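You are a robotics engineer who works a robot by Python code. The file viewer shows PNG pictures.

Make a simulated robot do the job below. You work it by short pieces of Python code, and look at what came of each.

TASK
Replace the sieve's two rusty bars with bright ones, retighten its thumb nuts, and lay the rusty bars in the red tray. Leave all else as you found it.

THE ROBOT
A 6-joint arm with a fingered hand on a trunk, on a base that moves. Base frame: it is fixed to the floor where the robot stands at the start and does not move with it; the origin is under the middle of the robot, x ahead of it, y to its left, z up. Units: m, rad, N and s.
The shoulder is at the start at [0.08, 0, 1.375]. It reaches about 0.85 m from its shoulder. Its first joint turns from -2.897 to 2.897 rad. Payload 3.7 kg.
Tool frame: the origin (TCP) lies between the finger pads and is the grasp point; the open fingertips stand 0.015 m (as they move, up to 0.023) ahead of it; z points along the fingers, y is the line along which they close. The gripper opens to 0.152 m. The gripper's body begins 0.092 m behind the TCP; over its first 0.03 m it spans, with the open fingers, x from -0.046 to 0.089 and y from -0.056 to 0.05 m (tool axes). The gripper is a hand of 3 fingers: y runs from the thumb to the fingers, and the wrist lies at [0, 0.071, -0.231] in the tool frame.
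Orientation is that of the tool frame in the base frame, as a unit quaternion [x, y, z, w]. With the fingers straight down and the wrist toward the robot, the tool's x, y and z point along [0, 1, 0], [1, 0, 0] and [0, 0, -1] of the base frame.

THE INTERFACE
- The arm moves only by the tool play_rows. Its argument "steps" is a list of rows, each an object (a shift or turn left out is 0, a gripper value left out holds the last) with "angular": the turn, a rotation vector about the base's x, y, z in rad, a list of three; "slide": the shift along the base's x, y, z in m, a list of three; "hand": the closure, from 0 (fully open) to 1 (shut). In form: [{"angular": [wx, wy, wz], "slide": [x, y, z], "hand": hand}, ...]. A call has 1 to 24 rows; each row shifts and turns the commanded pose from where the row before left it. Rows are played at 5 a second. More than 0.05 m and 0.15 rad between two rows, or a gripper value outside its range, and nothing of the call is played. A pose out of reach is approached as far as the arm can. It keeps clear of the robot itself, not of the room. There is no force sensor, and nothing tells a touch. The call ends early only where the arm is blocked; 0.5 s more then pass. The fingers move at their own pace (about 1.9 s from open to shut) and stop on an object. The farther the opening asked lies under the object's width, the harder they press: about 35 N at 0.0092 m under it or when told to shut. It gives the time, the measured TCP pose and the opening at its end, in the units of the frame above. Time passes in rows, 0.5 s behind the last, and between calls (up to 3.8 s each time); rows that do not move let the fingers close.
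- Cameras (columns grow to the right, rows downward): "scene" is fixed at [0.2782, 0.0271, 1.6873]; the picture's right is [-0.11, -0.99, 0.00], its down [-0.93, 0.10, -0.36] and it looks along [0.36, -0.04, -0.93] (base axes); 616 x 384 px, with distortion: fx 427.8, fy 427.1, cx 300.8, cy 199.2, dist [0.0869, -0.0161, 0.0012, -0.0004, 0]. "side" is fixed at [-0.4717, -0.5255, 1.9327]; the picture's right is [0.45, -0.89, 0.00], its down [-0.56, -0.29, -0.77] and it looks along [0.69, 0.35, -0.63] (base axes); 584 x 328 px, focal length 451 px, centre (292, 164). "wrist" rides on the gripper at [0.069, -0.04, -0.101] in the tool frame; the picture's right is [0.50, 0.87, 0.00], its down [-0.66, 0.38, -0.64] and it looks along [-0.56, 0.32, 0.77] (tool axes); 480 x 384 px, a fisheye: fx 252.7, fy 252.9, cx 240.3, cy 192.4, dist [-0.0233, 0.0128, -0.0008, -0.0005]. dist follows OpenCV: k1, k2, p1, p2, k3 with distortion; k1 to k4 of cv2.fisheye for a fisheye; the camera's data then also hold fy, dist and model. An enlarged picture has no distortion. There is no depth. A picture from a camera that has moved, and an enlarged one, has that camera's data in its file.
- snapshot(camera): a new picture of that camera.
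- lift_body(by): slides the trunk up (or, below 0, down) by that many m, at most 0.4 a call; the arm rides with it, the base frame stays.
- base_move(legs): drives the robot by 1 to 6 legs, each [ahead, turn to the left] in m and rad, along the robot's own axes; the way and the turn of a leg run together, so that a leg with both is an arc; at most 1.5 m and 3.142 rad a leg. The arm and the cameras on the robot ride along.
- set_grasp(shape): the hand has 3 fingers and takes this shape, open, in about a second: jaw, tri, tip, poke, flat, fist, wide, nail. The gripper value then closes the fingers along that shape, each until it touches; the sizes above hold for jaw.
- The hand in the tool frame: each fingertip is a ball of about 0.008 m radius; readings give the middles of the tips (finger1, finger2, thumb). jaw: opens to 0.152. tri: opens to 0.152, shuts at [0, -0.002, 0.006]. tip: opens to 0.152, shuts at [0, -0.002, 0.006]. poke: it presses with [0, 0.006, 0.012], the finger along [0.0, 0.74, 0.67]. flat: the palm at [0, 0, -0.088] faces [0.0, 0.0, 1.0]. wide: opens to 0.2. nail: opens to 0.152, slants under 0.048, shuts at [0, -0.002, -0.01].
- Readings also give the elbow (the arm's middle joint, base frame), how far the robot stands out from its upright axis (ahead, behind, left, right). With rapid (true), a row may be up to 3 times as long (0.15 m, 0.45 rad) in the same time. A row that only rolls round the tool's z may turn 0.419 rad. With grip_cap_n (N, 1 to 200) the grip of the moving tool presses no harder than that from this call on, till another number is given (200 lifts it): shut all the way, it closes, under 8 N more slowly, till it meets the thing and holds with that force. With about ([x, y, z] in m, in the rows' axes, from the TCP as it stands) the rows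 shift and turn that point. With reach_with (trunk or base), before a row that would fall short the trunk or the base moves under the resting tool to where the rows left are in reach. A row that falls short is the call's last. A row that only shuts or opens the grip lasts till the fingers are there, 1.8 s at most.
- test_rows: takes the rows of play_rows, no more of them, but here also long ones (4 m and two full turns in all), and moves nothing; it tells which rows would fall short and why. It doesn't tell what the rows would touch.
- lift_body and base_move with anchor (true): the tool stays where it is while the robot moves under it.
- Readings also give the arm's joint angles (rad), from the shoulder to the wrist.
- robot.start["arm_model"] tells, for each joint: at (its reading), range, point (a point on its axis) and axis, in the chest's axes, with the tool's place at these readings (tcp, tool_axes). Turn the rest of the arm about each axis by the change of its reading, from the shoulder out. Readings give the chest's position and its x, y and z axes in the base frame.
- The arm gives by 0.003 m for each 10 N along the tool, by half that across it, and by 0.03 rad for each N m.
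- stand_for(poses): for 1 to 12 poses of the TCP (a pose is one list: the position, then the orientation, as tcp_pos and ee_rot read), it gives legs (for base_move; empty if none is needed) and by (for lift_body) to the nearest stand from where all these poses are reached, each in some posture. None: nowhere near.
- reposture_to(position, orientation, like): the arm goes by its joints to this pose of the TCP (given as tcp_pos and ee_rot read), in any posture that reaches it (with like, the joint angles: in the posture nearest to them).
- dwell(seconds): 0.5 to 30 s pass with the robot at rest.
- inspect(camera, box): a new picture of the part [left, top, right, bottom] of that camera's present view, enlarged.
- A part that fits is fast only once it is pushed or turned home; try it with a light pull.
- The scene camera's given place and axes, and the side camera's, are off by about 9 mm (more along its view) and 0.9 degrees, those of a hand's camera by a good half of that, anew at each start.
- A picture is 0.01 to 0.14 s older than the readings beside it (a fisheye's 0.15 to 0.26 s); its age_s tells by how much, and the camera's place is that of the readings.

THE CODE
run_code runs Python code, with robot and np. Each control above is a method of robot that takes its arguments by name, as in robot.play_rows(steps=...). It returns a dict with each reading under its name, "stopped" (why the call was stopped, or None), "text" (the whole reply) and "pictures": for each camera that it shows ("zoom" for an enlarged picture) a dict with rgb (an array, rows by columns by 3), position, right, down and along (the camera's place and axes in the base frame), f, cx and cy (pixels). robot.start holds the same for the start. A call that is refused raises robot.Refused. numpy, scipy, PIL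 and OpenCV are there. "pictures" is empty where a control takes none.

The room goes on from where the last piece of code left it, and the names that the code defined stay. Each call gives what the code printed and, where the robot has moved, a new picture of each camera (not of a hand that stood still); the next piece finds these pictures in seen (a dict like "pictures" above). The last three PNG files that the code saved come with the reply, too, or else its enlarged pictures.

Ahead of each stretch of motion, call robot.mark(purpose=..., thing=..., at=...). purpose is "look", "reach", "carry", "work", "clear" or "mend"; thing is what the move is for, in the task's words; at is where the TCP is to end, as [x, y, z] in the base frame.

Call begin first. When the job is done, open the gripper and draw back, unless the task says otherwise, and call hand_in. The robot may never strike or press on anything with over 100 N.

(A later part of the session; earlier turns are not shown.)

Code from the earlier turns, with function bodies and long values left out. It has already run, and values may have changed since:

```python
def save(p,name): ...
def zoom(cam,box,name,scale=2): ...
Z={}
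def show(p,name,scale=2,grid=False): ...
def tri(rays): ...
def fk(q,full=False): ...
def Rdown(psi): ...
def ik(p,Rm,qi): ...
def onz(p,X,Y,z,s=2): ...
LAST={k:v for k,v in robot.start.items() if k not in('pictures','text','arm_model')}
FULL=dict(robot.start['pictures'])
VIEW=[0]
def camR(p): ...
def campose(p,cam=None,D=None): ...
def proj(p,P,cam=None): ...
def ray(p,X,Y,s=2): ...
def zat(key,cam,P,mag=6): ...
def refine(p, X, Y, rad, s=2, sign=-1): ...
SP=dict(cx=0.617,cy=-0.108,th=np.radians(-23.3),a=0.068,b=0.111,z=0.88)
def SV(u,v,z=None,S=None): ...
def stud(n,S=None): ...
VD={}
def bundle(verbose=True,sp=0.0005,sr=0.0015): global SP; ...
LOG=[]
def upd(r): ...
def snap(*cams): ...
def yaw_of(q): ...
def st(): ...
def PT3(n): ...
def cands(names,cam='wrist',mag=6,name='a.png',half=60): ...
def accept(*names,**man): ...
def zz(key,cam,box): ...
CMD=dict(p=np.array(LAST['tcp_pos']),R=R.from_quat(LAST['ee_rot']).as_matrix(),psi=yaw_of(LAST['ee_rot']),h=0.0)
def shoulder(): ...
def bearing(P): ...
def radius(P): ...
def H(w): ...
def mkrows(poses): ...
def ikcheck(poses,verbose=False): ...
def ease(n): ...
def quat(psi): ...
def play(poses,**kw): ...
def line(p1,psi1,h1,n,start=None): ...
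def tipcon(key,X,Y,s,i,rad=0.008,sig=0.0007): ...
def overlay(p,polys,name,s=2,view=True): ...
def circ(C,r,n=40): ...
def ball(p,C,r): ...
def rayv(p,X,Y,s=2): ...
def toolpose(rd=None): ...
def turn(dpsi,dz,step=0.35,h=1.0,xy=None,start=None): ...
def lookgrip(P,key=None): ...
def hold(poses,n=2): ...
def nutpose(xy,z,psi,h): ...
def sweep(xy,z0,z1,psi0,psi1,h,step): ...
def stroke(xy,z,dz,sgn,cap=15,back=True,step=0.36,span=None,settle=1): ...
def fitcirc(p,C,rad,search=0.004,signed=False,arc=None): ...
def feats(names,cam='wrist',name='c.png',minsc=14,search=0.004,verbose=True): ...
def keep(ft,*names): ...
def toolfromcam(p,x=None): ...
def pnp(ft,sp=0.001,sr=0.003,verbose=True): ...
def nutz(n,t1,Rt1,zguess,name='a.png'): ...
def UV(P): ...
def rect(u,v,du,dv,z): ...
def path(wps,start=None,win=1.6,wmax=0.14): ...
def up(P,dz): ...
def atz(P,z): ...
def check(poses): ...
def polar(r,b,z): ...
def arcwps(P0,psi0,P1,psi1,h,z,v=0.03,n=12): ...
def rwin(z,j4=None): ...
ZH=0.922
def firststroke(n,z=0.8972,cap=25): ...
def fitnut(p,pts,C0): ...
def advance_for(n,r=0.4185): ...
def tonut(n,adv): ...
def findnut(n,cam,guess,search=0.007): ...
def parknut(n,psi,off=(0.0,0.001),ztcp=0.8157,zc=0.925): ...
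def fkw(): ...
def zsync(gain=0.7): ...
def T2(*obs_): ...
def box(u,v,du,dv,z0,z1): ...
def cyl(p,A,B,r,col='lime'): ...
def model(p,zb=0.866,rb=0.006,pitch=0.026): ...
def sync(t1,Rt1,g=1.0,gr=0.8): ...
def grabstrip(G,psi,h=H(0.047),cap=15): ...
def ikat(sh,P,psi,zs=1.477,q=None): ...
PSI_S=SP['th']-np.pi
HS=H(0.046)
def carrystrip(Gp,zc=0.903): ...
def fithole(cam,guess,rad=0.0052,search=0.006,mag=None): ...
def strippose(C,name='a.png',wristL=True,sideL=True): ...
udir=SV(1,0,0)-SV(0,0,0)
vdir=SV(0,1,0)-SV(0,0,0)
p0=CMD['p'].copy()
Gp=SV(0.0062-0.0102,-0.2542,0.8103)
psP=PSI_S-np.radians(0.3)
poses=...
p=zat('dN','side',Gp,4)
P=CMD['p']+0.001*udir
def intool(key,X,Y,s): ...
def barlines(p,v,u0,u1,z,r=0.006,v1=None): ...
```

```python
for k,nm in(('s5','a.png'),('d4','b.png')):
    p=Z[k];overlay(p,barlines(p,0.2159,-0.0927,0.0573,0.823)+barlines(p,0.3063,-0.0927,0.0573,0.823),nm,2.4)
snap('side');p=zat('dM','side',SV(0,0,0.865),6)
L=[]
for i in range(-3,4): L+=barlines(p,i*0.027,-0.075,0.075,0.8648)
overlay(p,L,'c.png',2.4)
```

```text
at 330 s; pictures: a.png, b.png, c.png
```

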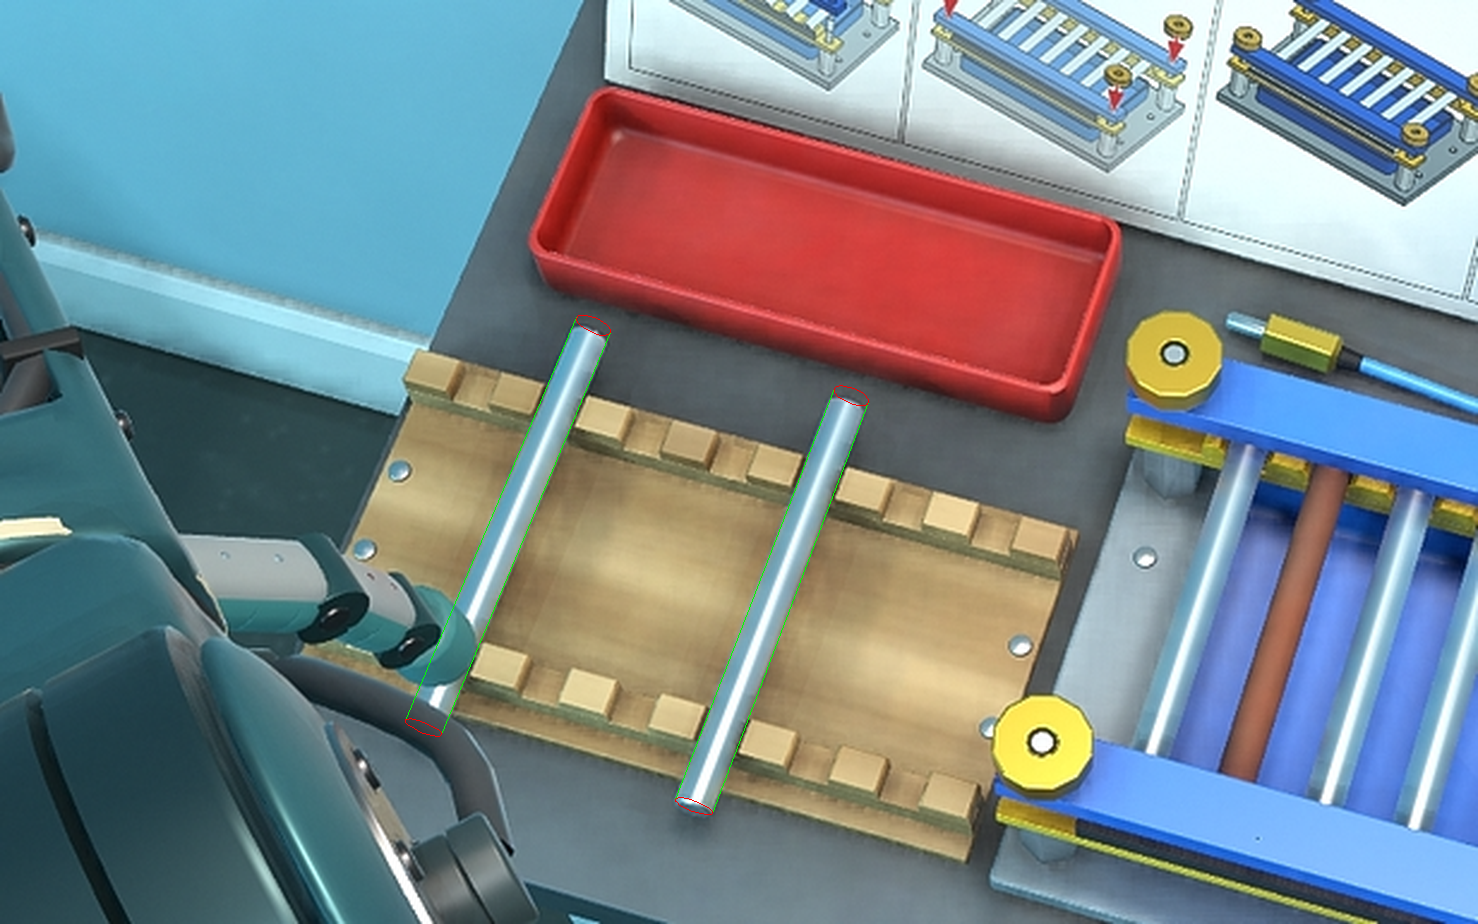

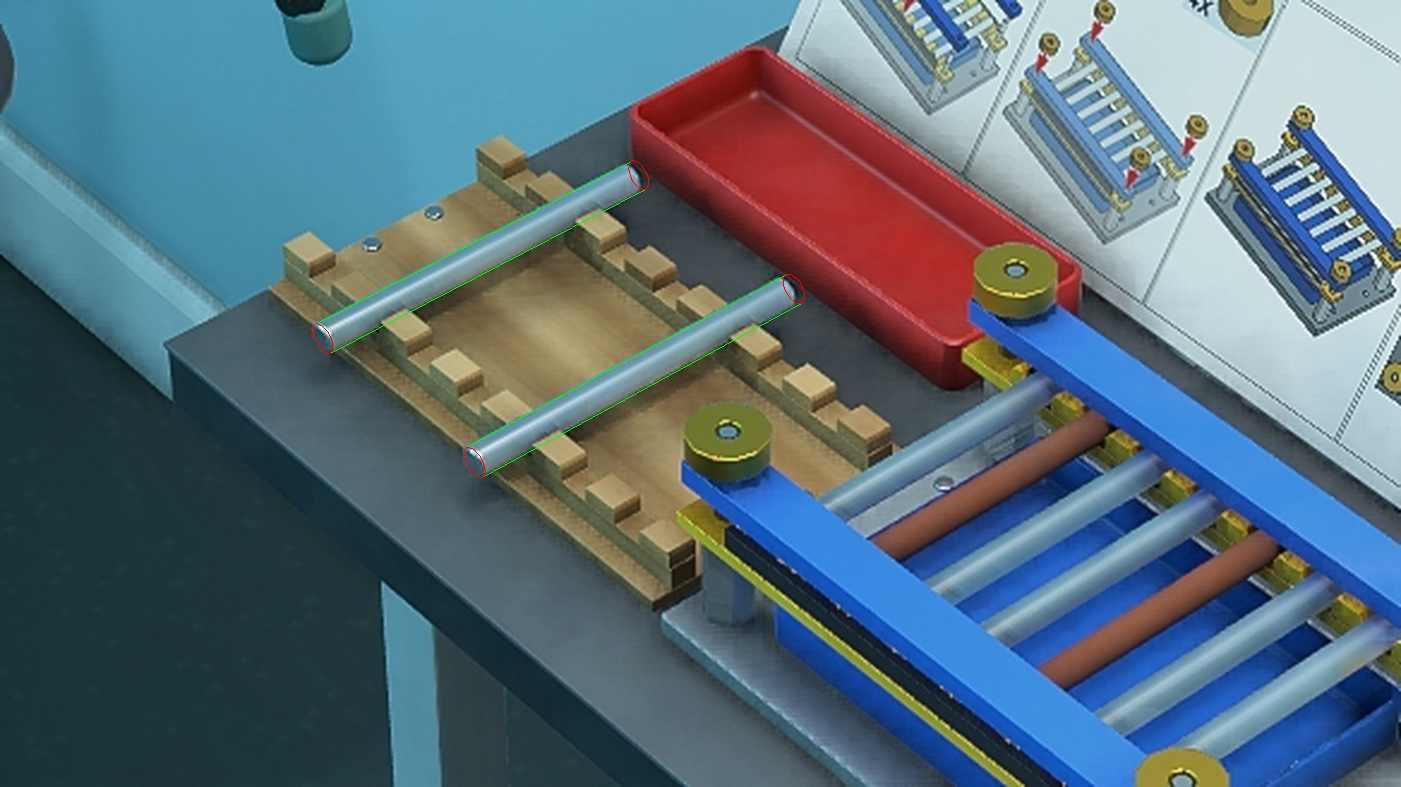

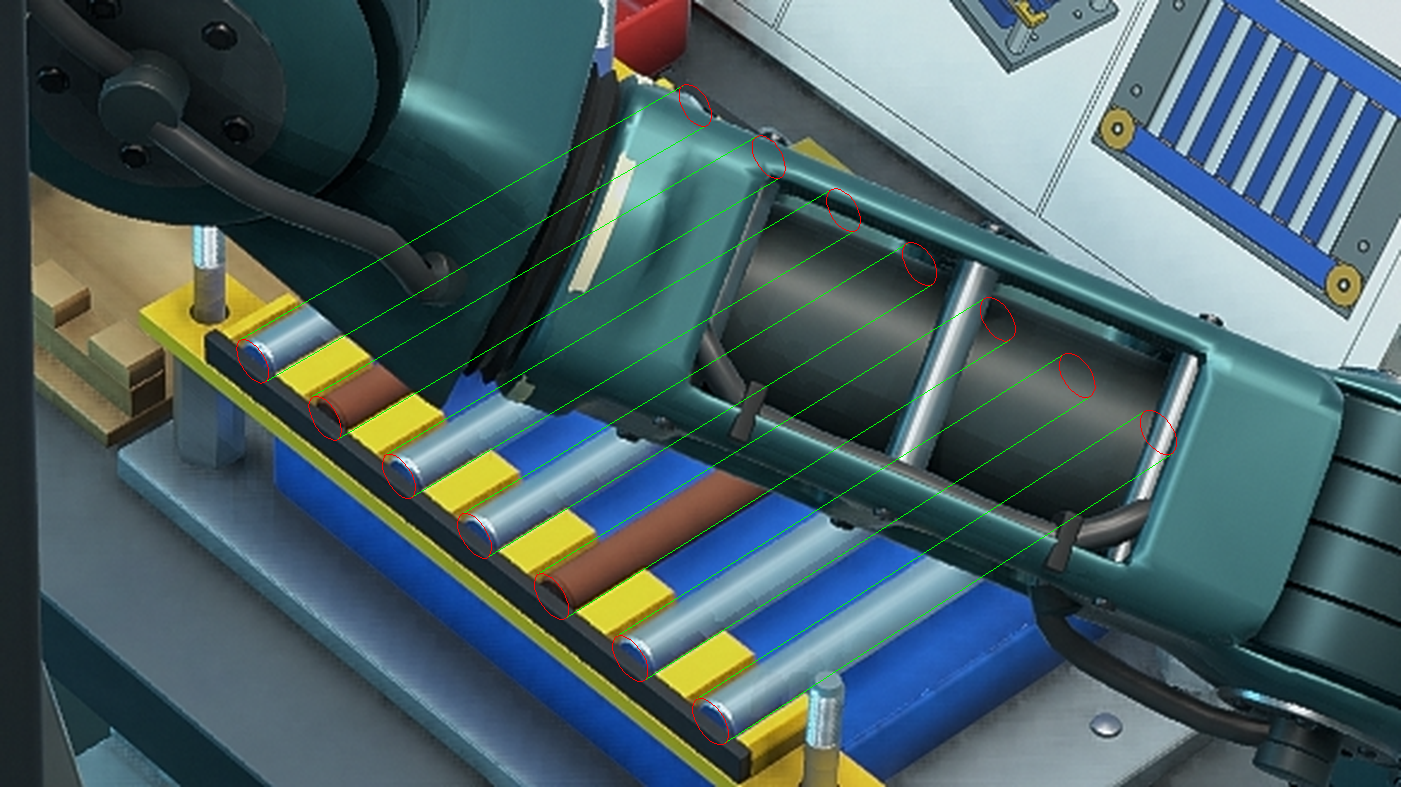

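```python
PSI_B=SP['th']+np.pi/2; HB=H(0.0205); PITCH=0.027; ZB=0.8648
Gb=SV(0,-PITCH+0.0045,0.8745)
P=CMD['p'].copy();ps=CMD['psi']
poses=path([(up(P,0.025),ps,HS,0.012),(atz(P,ZH-0.03),ps+0.35,HS,0.03)]);check(poses);play(poses)
robot.mark(purpose='reach',thing='right rusty bar',at=[float(x) for x in Gb])
upd(robot.lift_body(by=0.029));CMD['p']=up(CMD['p'],0.029)
upd(robot.set_grasp(shape='jaw'));CMD['h']=0;st()
P=CMD['p'].copy();ps=CMD['psi']
W=arcwps(P,ps,atz(Gb,ZH),PSI_B,HB,ZH,n=16)+[(atz(Gb,0.900),PSI_B,HB,0.012)]
poses=[(p,a,HB) for p,a,h in path(W,wmax=0.24)];print(len(poses));check(poses)
play(poses,rapid=True);upd(robot.dwell(seconds=0.5));st()
snap('wrist','side');ft=feats(['NL','NR','FL','FR','scrNR','scrFL','scrNL','scrFR','rack1','rack2']); t1,Rt1=pnp(ft)
```

```text
t 333.9 tcp [0.5138, -0.3314, 0.9188] yaw 176.9 z [ 0.0027 -0.0057 -1.    ] w 0.1472 
  tips [[0.0721, 0.0418, 0.0061], [-0.0724, 0.042, 0.0065], [-0.0002, -0.0839, 0.0067]] q [2.061, 0.463, 0.0, 1.101, 0.679, -1.379, 1.785] chest [0.2783, 0.0541, 1.4756]
22
t 339.2 tcp [0.6046, -0.119, 0.8991] yaw 67.5 z [-0.0004 -0.002  -1.    ] w 0.0202 
  tips [[0.0154, 0.0083, 0.005], [-0.0157, 0.0086, 0.0061], [0.0001, -0.0185, 0.006]] q [1.222, 0.105, 0.0, 1.557, -0.698, -1.574, -1.709] chest [0.2785, 0.0539, 1.4756]
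pnp tcp [ 0.6056 -0.1172  0.8995] cam-only [ 0.6055 -0.1169  0.8989] cmd [ 0.6069 -0.117   0.9   ] z [ 0.0082  0.002  -1.    ] yaw 67.43 ['NL', 'FL', 'FR', 'scrNR', 'scrFL', 'scrNL', 'scrFR', 'rack1', 'rack2']
at 339 s; pictures: scene, wrist, side, c.png
```

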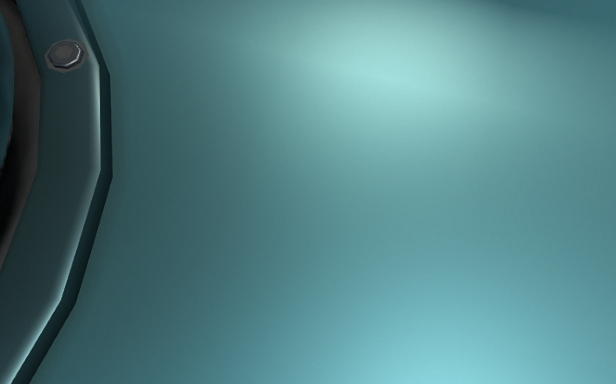

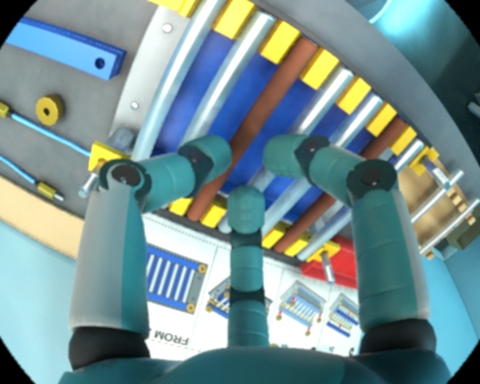

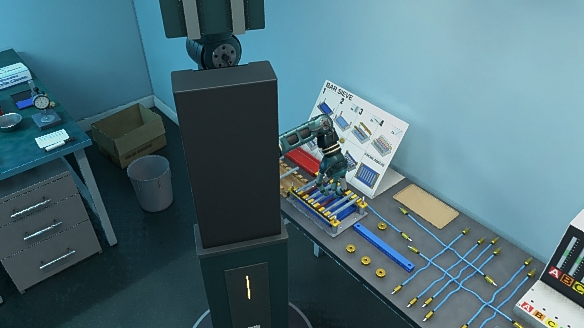

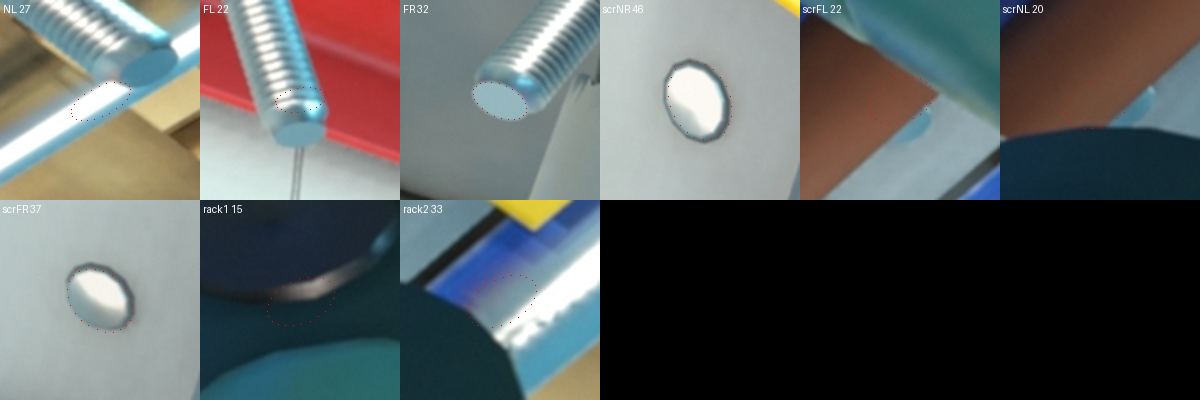

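```python
def fix(ft,n,x,y):
    key,c,sc=ft[n];p=Z[key];o,Rc=campose(p);k=p['f']/((PT3(n)-o)@Rc[:,2]);h=int(k*0.012)
    ft[n]=(key,np.array([int(c[0])-h+x*2*h/200,int(c[1])-h+y*2*h/200]),sc)
fix(ft,'NL',150,65);fix(ft,'FL',99,133)
ft={k:ft[k] for k in('NL','FL','FR','scrNR','scrFR')};t1,Rt1=pnp(ft);keep(ft);print(UV(t1))
p=zz('wM','wrist',[150,10,420,270]);L=[]
for i in range(-3,4): L+=barlines(p,i*0.027,-0.073,0.073,ZB)
overlay(p,L,'a.png',2.8)
```

```text
pnp tcp [ 0.6067 -0.1171  0.8983] cam-only [ 0.6055 -0.1169  0.8989] cmd [ 0.6069 -0.117   0.9   ] z [-0.0036 -0.0017 -1.    ] yaw 67.43 ['NL', 'FL', 'FR', 'scrNR', 'scrFR']
[-0.0001 -0.0226  0.8983]
at 339 s; pictures: a.png
```

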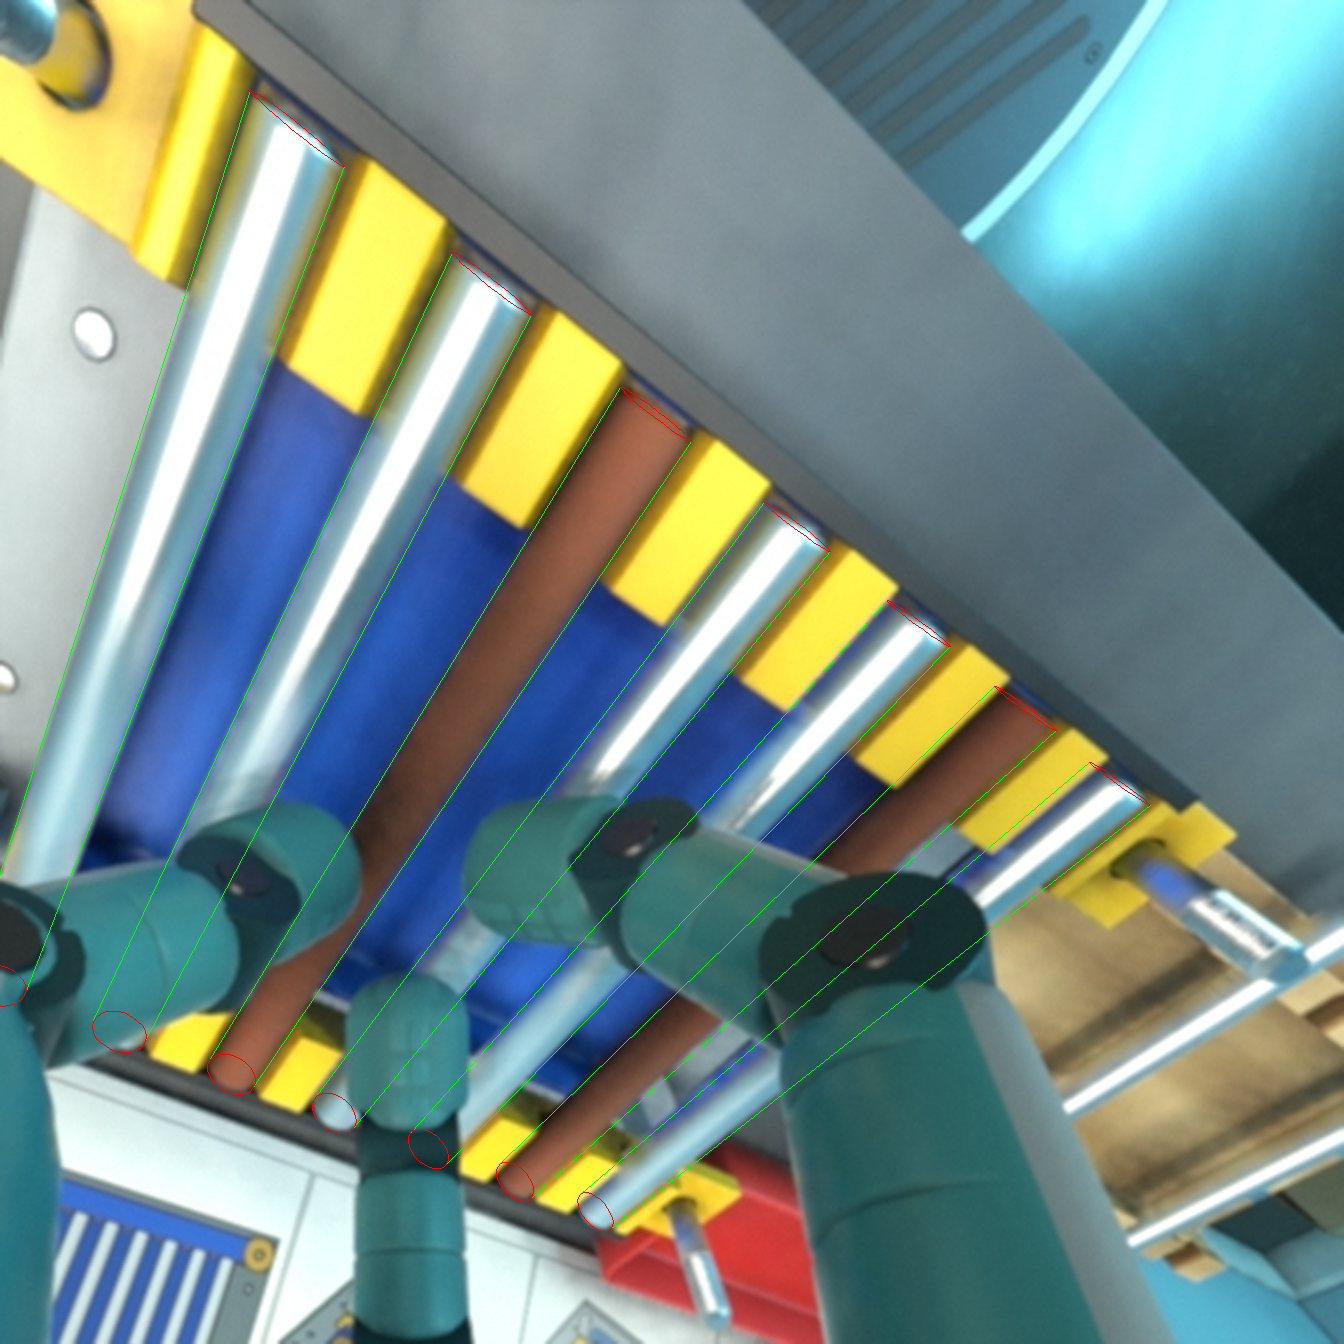

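```python
sync(t1,Rt1,0.8,0.4)
Gb=SV(0,-PITCH+0.005,0.8725)
poses=hold(path([(up(Gb,0.012),PSI_B,HB,0.008),(Gb,PSI_B,HB,0.003)]),2);check(poses);play(poses);st()
snap('wrist','side');ft=feats(['NL','FL','FR','scrNR','scrFR']); t1,Rt1=pnp(ft);print(UV(t1),UV(CMD['p']))
p=zz('wM','wrist',[175,110,325,240]);show(p,'a.png',2)
p=zat('dM','side',Gb,6);show(p,'b.png',2.4)
```

```text
sync rot mrad [-1.7085  3.6425 -0.2128]
t 341.7 tcp [0.604, -0.1185, 0.8718] yaw 67.5 z [-0.0004 -0.002  -1.    ] w 0.0228 
  tips [[0.0154, 0.0083, 0.005], [-0.0157, 0.0086, 0.0061], [0.0005, -0.0182, 0.0045]] q [1.223, 0.11, 0.0, 1.454, -0.7, -1.497, -1.648] chest [0.2805, 0.0529, 1.4755]
pnp tcp [ 0.6059 -0.1173  0.8716] cam-only [ 0.6055 -0.117   0.8727] cmd [ 0.607  -0.1165  0.8725] z [ 0.0039 -0.0101 -0.9999] yaw 67.47 ['NL', 'FL', 'FR', 'scrNR', 'scrFR']
[-0.0008 -0.0232  0.8716] [-0.     -0.022   0.8725]
at 342 s; pictures: scene, wrist, side, c.png, a.png, b.png
```

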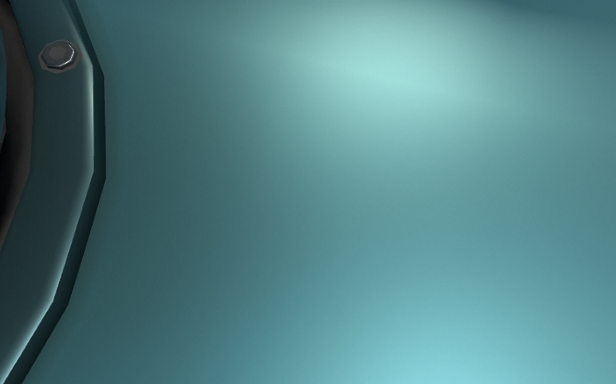

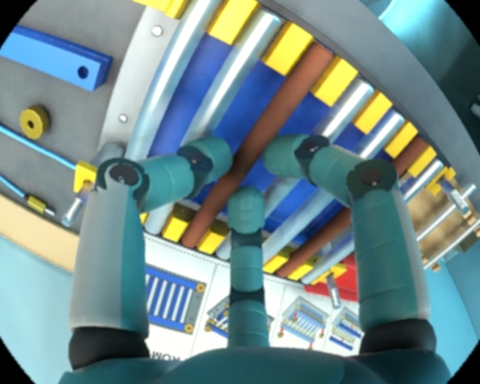

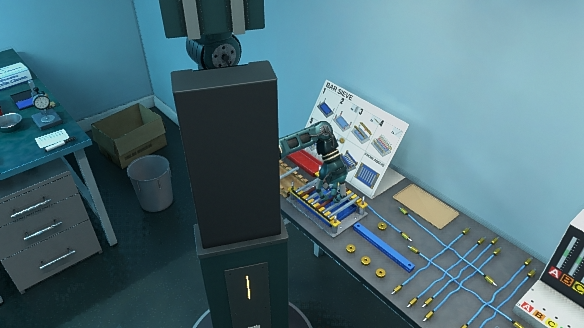

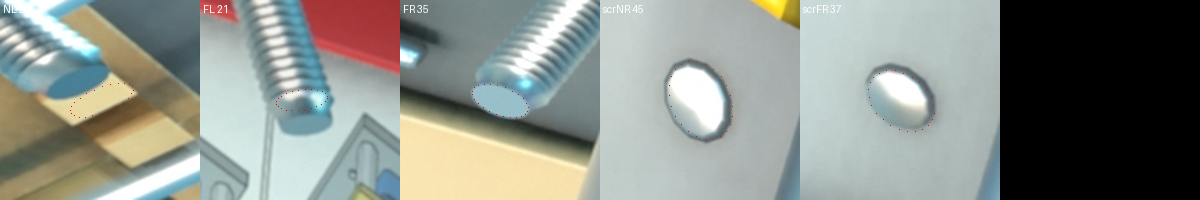

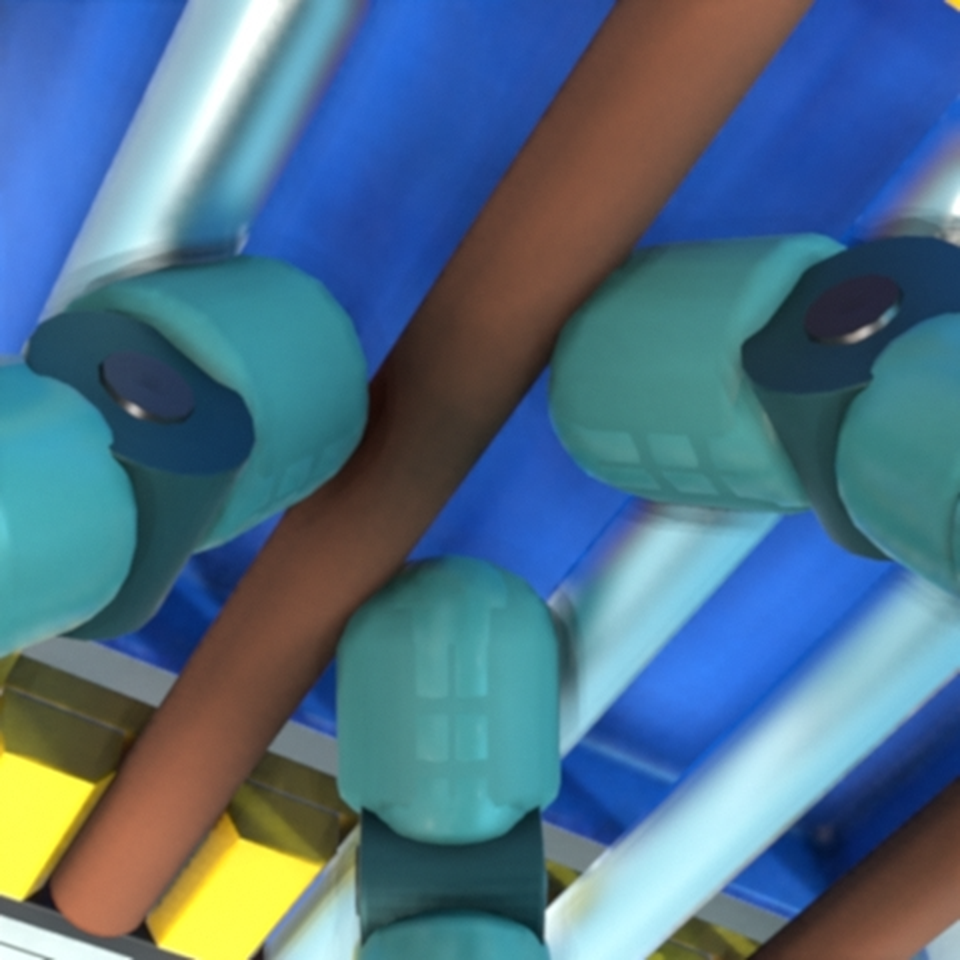

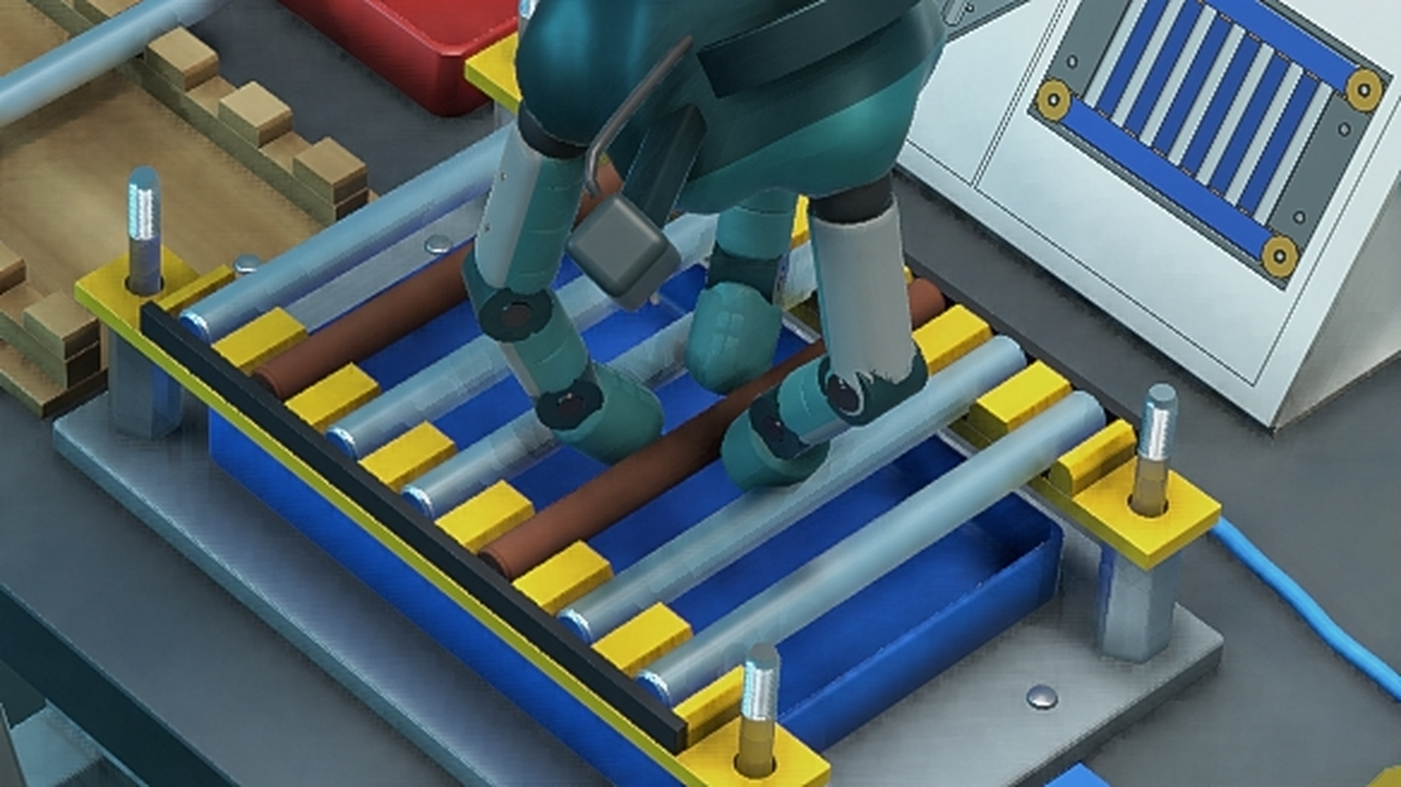

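```python
import inspect as _i
print(CMD)
st()
```

```text
{'p': array([ 0.607 , -0.1165,  0.8725]), 'R': array([[-0.9235,  0.3837,  0.    ],
       [ 0.3837,  0.9235,  0.    ],
       [ 0.    ,  0.    , -1.    ]]), 'psi': np.float64(1.1769986213917536), 'h': 0.8651315789473684}
t 341.7 tcp [0.604, -0.1185, 0.8718] yaw 67.5 z [-0.0004 -0.002  -1.    ] w 0.0228 
  tips [[0.0154, 0.0083, 0.005], [-0.0157, 0.0086, 0.0061], [0.0005, -0.0182, 0.0045]] q [1.223, 0.11, 0.0, 1.454, -0.7, -1.497, -1.648] chest [0.2805, 0.0529, 1.4755]
at 342 s; pictures: none, as the robot has not moved
```

```python
snap('side','wrist')
show(FULL['side'],'a.png',2);show(FULL['wrist'],'b.png',2)
```

```text
at 342 s; pictures: a.png, b.png
```

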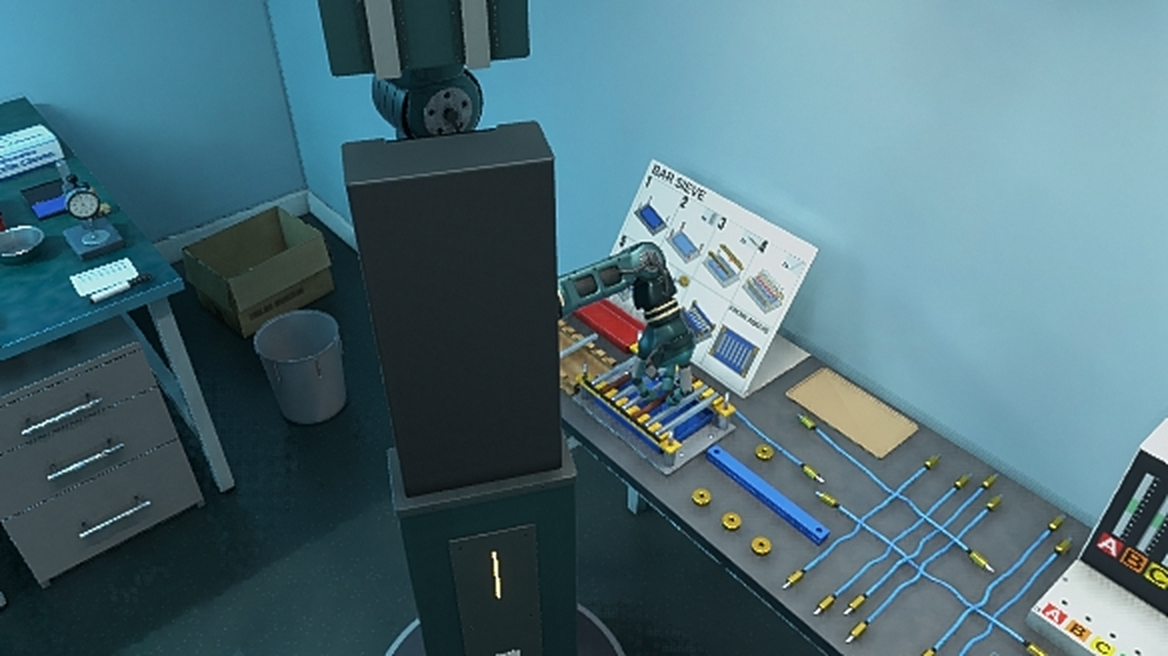

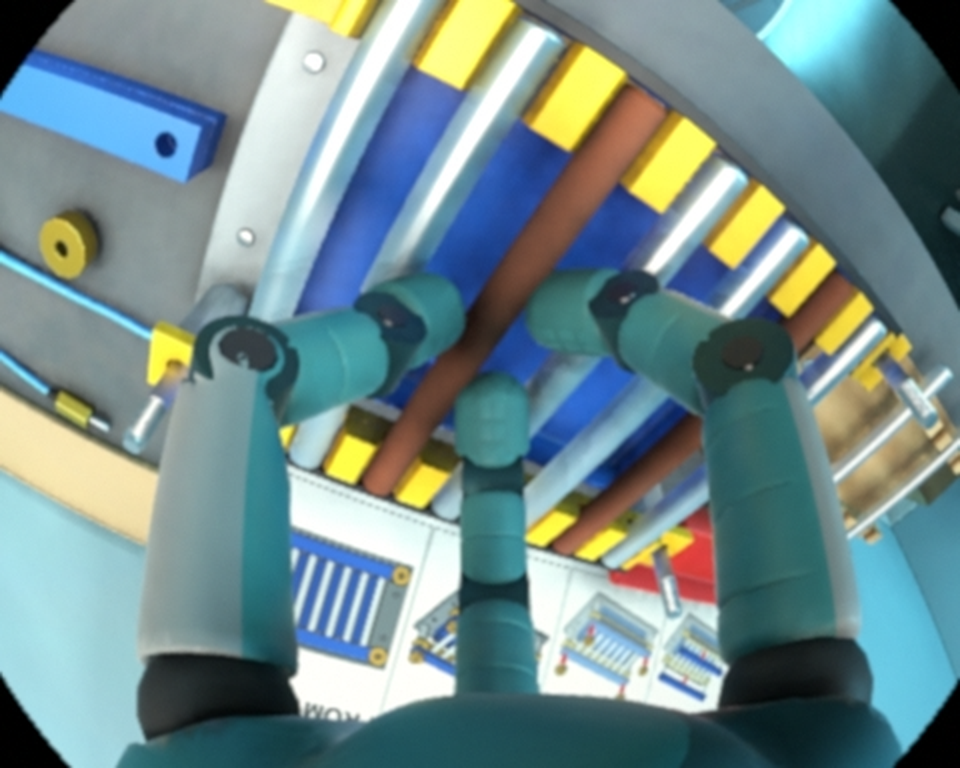

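```python
P0=CMD['p'].copy()
play([(P0,CMD['psi'],1.0)],grip_cap_n=8)
st()
robot.mark(purpose='carry',thing='right rusty bar',at=[float(x) for x in SV(0.111,0.2437,0.822)])
poses=path([(up(P0,0.012),PSI_B,1.0,0.005),(atz(P0,0.905),PSI_B,1.0,0.012)])
check(poses);play(hold(poses,1),grip_cap_n=10)
st()
snap('side','wrist')
show(FULL['wrist'],'b.png',2)
p=zat('s','side',CMD['p'],4);show(p,'a.png',1.5)
```

```text
t 342.6 tcp [0.6054, -0.117, 0.8725] yaw 67.5 z [ 0.0012 -0.0043 -1.    ] w 0.0109 
  tips [[0.0108, 0.0068, 0.0068], [-0.0109, 0.0071, 0.0081], [-0.0004, -0.0179, 0.0061]] q [1.222, 0.11, 0.0, 1.452, -0.698, -1.497, -1.646] chest [0.2788, 0.0534, 1.4761]
t 344.5 tcp [0.6041, -0.117, 0.9049] yaw 67.5 z [-0.0004 -0.002  -1.    ] w 0.0002 
  tips [[0.0071, 0.004, 0.0064], [-0.0075, 0.0038, 0.0064], [0.0005, -0.0097, 0.0062]] q [1.22, 0.101, 0.0, 1.587, -0.698, -1.595, -1.724] chest [0.2789, 0.0534, 1.4758]
at 344 s; pictures: scene, wrist, side, b.png, a.png
```

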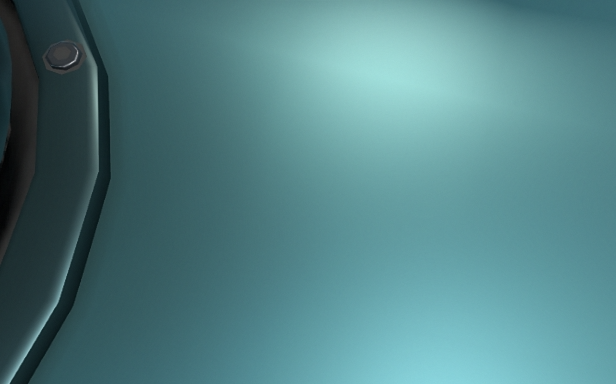

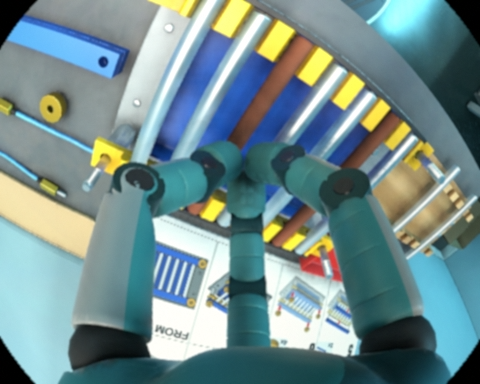

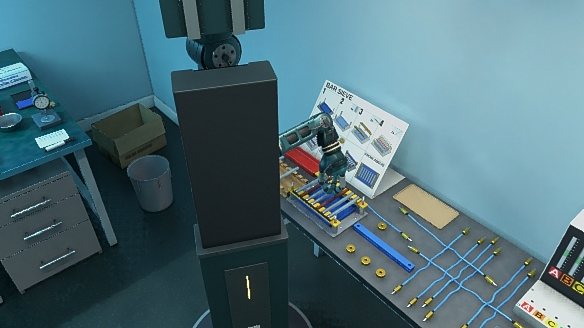

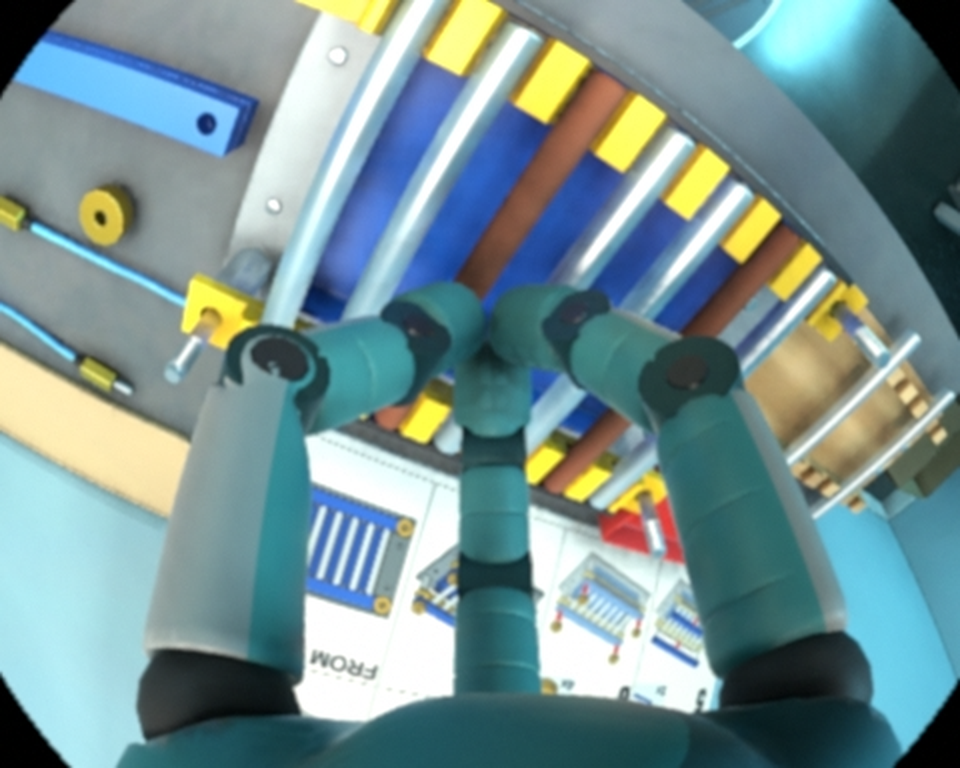

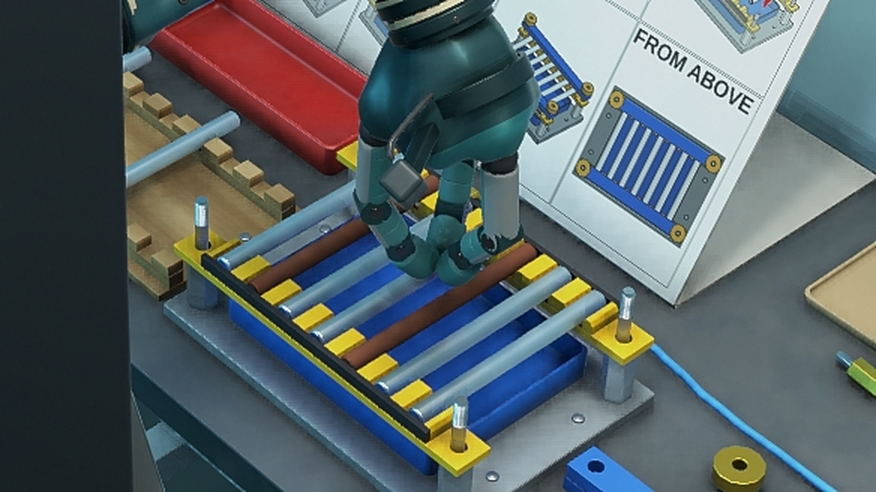

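```python
for i,L in enumerate(LOG):
    t=np.array(L['fingertips'])
    if 0.005<L['gripper_width']<0.034:
        print(i,L['time'],L['gripper_width'],'rad',np.round(np.hypot(t[:,0],t[:,1]+0.0005)*1000,1),'z',np.round(t[:,2]*1000,1),'gap',round(((t[0,1]+t[1,1])/2-t[2,1])*1000,1))
print(LAST.keys())
```

```text
4 12.3 0.0232 rad [21.2 22.8 17.5] z [6.8 6.  6.3] gap 28.8
5 15.2 0.0227 rad [21.2 20.  16.2] z [6.8 6.  4.7] gap 26.8
6 15.7 0.0227 rad [21.2 20.  16.2] z [6.8 6.  4.7] gap 26.8
7 20.2 0.0221 rad [21.2 20.  16.5] z [6.8 6.  6.2] gap 27.0
8 26.3 0.0257 rad [22.2 20.  19.3] z [5.9 6.  5.8] gap 30.3
9 30.6 0.0259 rad [21.  19.5 17.6] z [5.1 4.8 5.4] gap 28.0
10 37.1 0.0255 rad [22.2 19.5 17. ] z [5.4 4.8 5. ] gap 28.2
11 41.4 0.0249 rad [22.3 19.5 17. ] z [4.8 4.8 5. ] gap 27.8
12 47.4 0.0245 rad [22.4 20.8 17. ] z [5.3 6.7 5. ] gap 28.0
13 51.7 0.0249 rad [21.  19.7 17. ] z [5.3 5.5 5. ] gap 27.6
14 58.1 0.0245 rad [23.9 21.1 15.9] z [5.6 5.1 4.9] gap 28.1
15 62.6 0.0243 rad [22.8 19.9 14.2] z [6.2 5.2 4.6] gap 25.0
16 66.3 0.0242 rad [23.2 20.3 14.2] z [4.1 5.1 4.6] gap 25.2
17 67.2 0.0243 rad [23.2 19.9 13.1] z [4.1 5.2 5. ] gap 24.4
22 78.7 0.0225 rad [21.2 21.5 14.6] z [5.7 5.8 4.7] gap 25.1
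23 83.8 0.0231 rad [19.6 21.5 14.6] z [5.7 5.8 4.7] gap 24.8
24 89.8 0.0247 rad [22.3 22.  17. ] z [6.4 6.2 4.9] gap 28.8
25 93.9 0.0247 rad [22.3 21.3 17. ] z [6.4 5.7 4.9] gap 28.2
26 100.0 0.025 rad [20.5 23.9 17. ] z [6.  6.5 4.9] gap 28.8
27 104.1 0.0245 rad [20.5 22.2 17. ] z [6.  4.6 4.9] gap 28.2
28 110.1 0.0231 rad [22.4 21.7 16.4] z [6.4 6.4 6.5] gap 27.6
29 114.2 0.0217 rad [21.4 21.5 16.4] z [5.7 5.6 6.5] gap 27.8
30 120.3 0.0211 rad [19.9 21.5 17.3] z [6.9 5.6 6.4] gap 28.2
31 124.8 0.0212 rad [19.9 21.4 16.6] z [6.9 7.8 5. ] gap 27.6
32 127.9 0.0251 rad [21.1 20.8 17.9] z [6.  6.5 5.5] gap 28.4
33 128.8 0.0251 rad [21.1 20.8 17.9] z [6.  6.5 5.5] gap 28.4
34 133.3 0.0255 rad [20.9 20.8 17.6] z [4.7 5.2 5.2] gap 28.2
39 144.9 0.023 rad [20.7 19.  17.3] z [5.5 4.8 5.7] gap 27.2
40 150.0 0.0235 rad [20.7 19.  18.1] z [5.5 4.8 5.1] gap 28.0
41 155.9 0.0258 rad [20.7 20.1 19.5] z [5.5 5.5 4.8] gap 30.0
42 160.0 0.0264 rad [20.6 20.  18.5] z [4.4 4.5 5.5] gap 29.2
43 165.7 0.0231 rad [20.6 20.6 19.4] z [7.2 5.4 6.2] gap 29.6
44 169.8 0.0233 rad [20.5 20.5 18.5] z [5.9 5.8 6.1] gap 29.0
45 175.5 0.0239 rad [20.5 20.5 19.6] z [5.9 5.9 5.8] gap 30.2
46 179.6 0.0233 rad [20.5 20.5 18.6] z [5.9 5.9 5.7] gap 29.2
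47 185.5 0.0262 rad [20.5 21.2 18.8] z [5.9 6.7 5.8] gap 29.8
48 190.0 0.0263 rad [17.7 20.6 20.6] z [6.2 5.3 4. ] gap 30.4
49 192.7 0.026 rad [20.3 22.3 19. ] z [5.7 5.  5.8] gap 30.3
50 193.6 0.0267 rad [20.3 21.1 18.5] z [5.7 4.5 4.3] gap 29.9
51 197.5 0.0258 rad [20.3 21.1 18.5] z [5.7 6.5 4.3] gap 29.8
56 208.4 0.0226 rad [18.6 21.6 16. ] z [6.3 5.8 4.6] gap 26.6
57 213.5 0.0232 rad [18.6 21.6 15.9] z [6.3 5.8 5.3] gap 26.4
58 219.5 0.0241 rad [22.3 22.1 17. ] z [5.4 6.  6.5] gap 28.5
59 223.6 0.0243 rad [21.4 21.2 16. ] z [6.3 6.3 4.9] gap 27.2
60 229.6 0.0226 rad [21.4 21.1 16.2] z [6.3 5.4 5.9] gap 27.8
61 233.8 0.023 rad [20.7 21.1 16.2] z [5.9 5.4 5.9] gap 27.2
62 240.1 0.0241 rad [22.4 20.4 16.6] z [5.7 5.9 4.9] gap 27.8
63 244.2 0.0233 rad [22.3 20.2 16. ] z [6.1 5.  4.8] gap 26.8
64 250.5 0.0261 rad [20.5 21.6 17.4] z [4.6 6.6 5.4] gap 28.3
65 255.0 0.0257 rad [20.5 21.4 16.9] z [4.6 6.2 5.8] gap 27.8
66 259.1 0.0256 rad [20.5 21.6 18.3] z [4.6 4.6 5.3] gap 29.3
69 265.9 0.0286 rad [25.6 21.8 24. ] z [5.9 6.3 5.9] gap 36.8
70 267.4 0.018 rad [22.  10.3  5.1] z [ 5.9  8.1 -0.8] gap 13.2
80 292.5 0.0285 rad [20.  20.9 24.5] z [-11.  -10.2 -10.3] gap 35.1
81 293.7 0.0268 rad [20.  18.8 24.5] z [-11.  -10.5 -10.3] gap 34.6
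82 296.0 0.0264 rad [19.2 19.  24.5] z [-10.5  -9.8 -10.3] gap 34.3
83 300.1 0.0261 rad [19.2 19.  24.5] z [-10.5  -9.8 -10.3] gap 34.3
84 301.2 0.0262 rad [18.8 19.  24.5] z [-10.9  -9.8 -10.3] gap 33.9
87 308.8 0.0285 rad [18.7 25.3 26.8] z [ -8.5  -8.6 -10.6] gap 38.2
88 310.0 0.023 rad [15.3 18.4 25.5] z [ -7.9 -12.3  -8.2] gap 33.6
89 311.3 0.0228 rad [15.3 18.  25.5] z [ -7.9 -12.6  -8.2] gap 34.3
90 313.0 0.0228 rad [14.1 16.3 25.5] z [ -9.2 -13.   -8.2] gap 33.5
91 314.5 0.0234 rad [11.9 16.7 26.4] z [-10.5 -13.8  -9.5] gap 33.8
92 315.8 0.0234 rad [12.3 16.7 26.4] z [ -8.6 -13.8  -9.5] gap 33.8
94 319.8 0.0253 rad [18.1 18.5 25. ] z [ -9.3 -10.6  -9.4] gap 35.2
95 321.5 0.0234 rad [17.1 16.4 26.4] z [-10.4 -10.8  -9.3] gap 34.8
96 323.4 0.0233 rad [17.1 16.4 26.4] z [-10.4 -10.8  -9.3] gap 34.8
97 327.7 0.0223 rad [15.6 16.4 26.4] z [-10.1  -9.5  -9.3] gap 34.2
98 328.8 0.0224 rad [15.6 16.4 26.4] z [-10.1  -9.5  -9.3] gap 34.2
103 338.7 0.0202 rad [17.7 18.1 18. ] z [5.  6.1 6. ] gap 27.0
104 339.2 0.0202 rad [17.7 18.1 18. ] z [5.  6.1 6. ] gap 27.0
105 341.7 0.0228 rad [17.7 18.1 17.7] z [5.  6.1 4.5] gap 26.6
106 342.6 0.0109 rad [13.  13.3 17.4] z [6.8 8.1 6.1] gap 24.8
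dict_keys(['stopped', 'time', 'tcp_pos', 'ee_rot', 'gripper_width', 'shape', 'fingertips', 'joint angles', 'elbow', 'trunk travel left (down, up)', 'robot x, y, heading', 'stands out', 'chest position', 'chest axes', "joints allow a turn about the tool's z of"])
at 344 s; pictures: none, as the robot has not moved
```

```python
p=zz('w1','wrist',[70,100,270,260]);show(p,'a.png',2)
p=zz('w2','wrist',[240,10,360,106]);show(p,'b.png',2)
p=zat('s2','side',SV(0.2,0.1,0.93),3);show(p,'c.png',2)
```

```text
at 344 s; pictures: a.png, b.png, c.png
```

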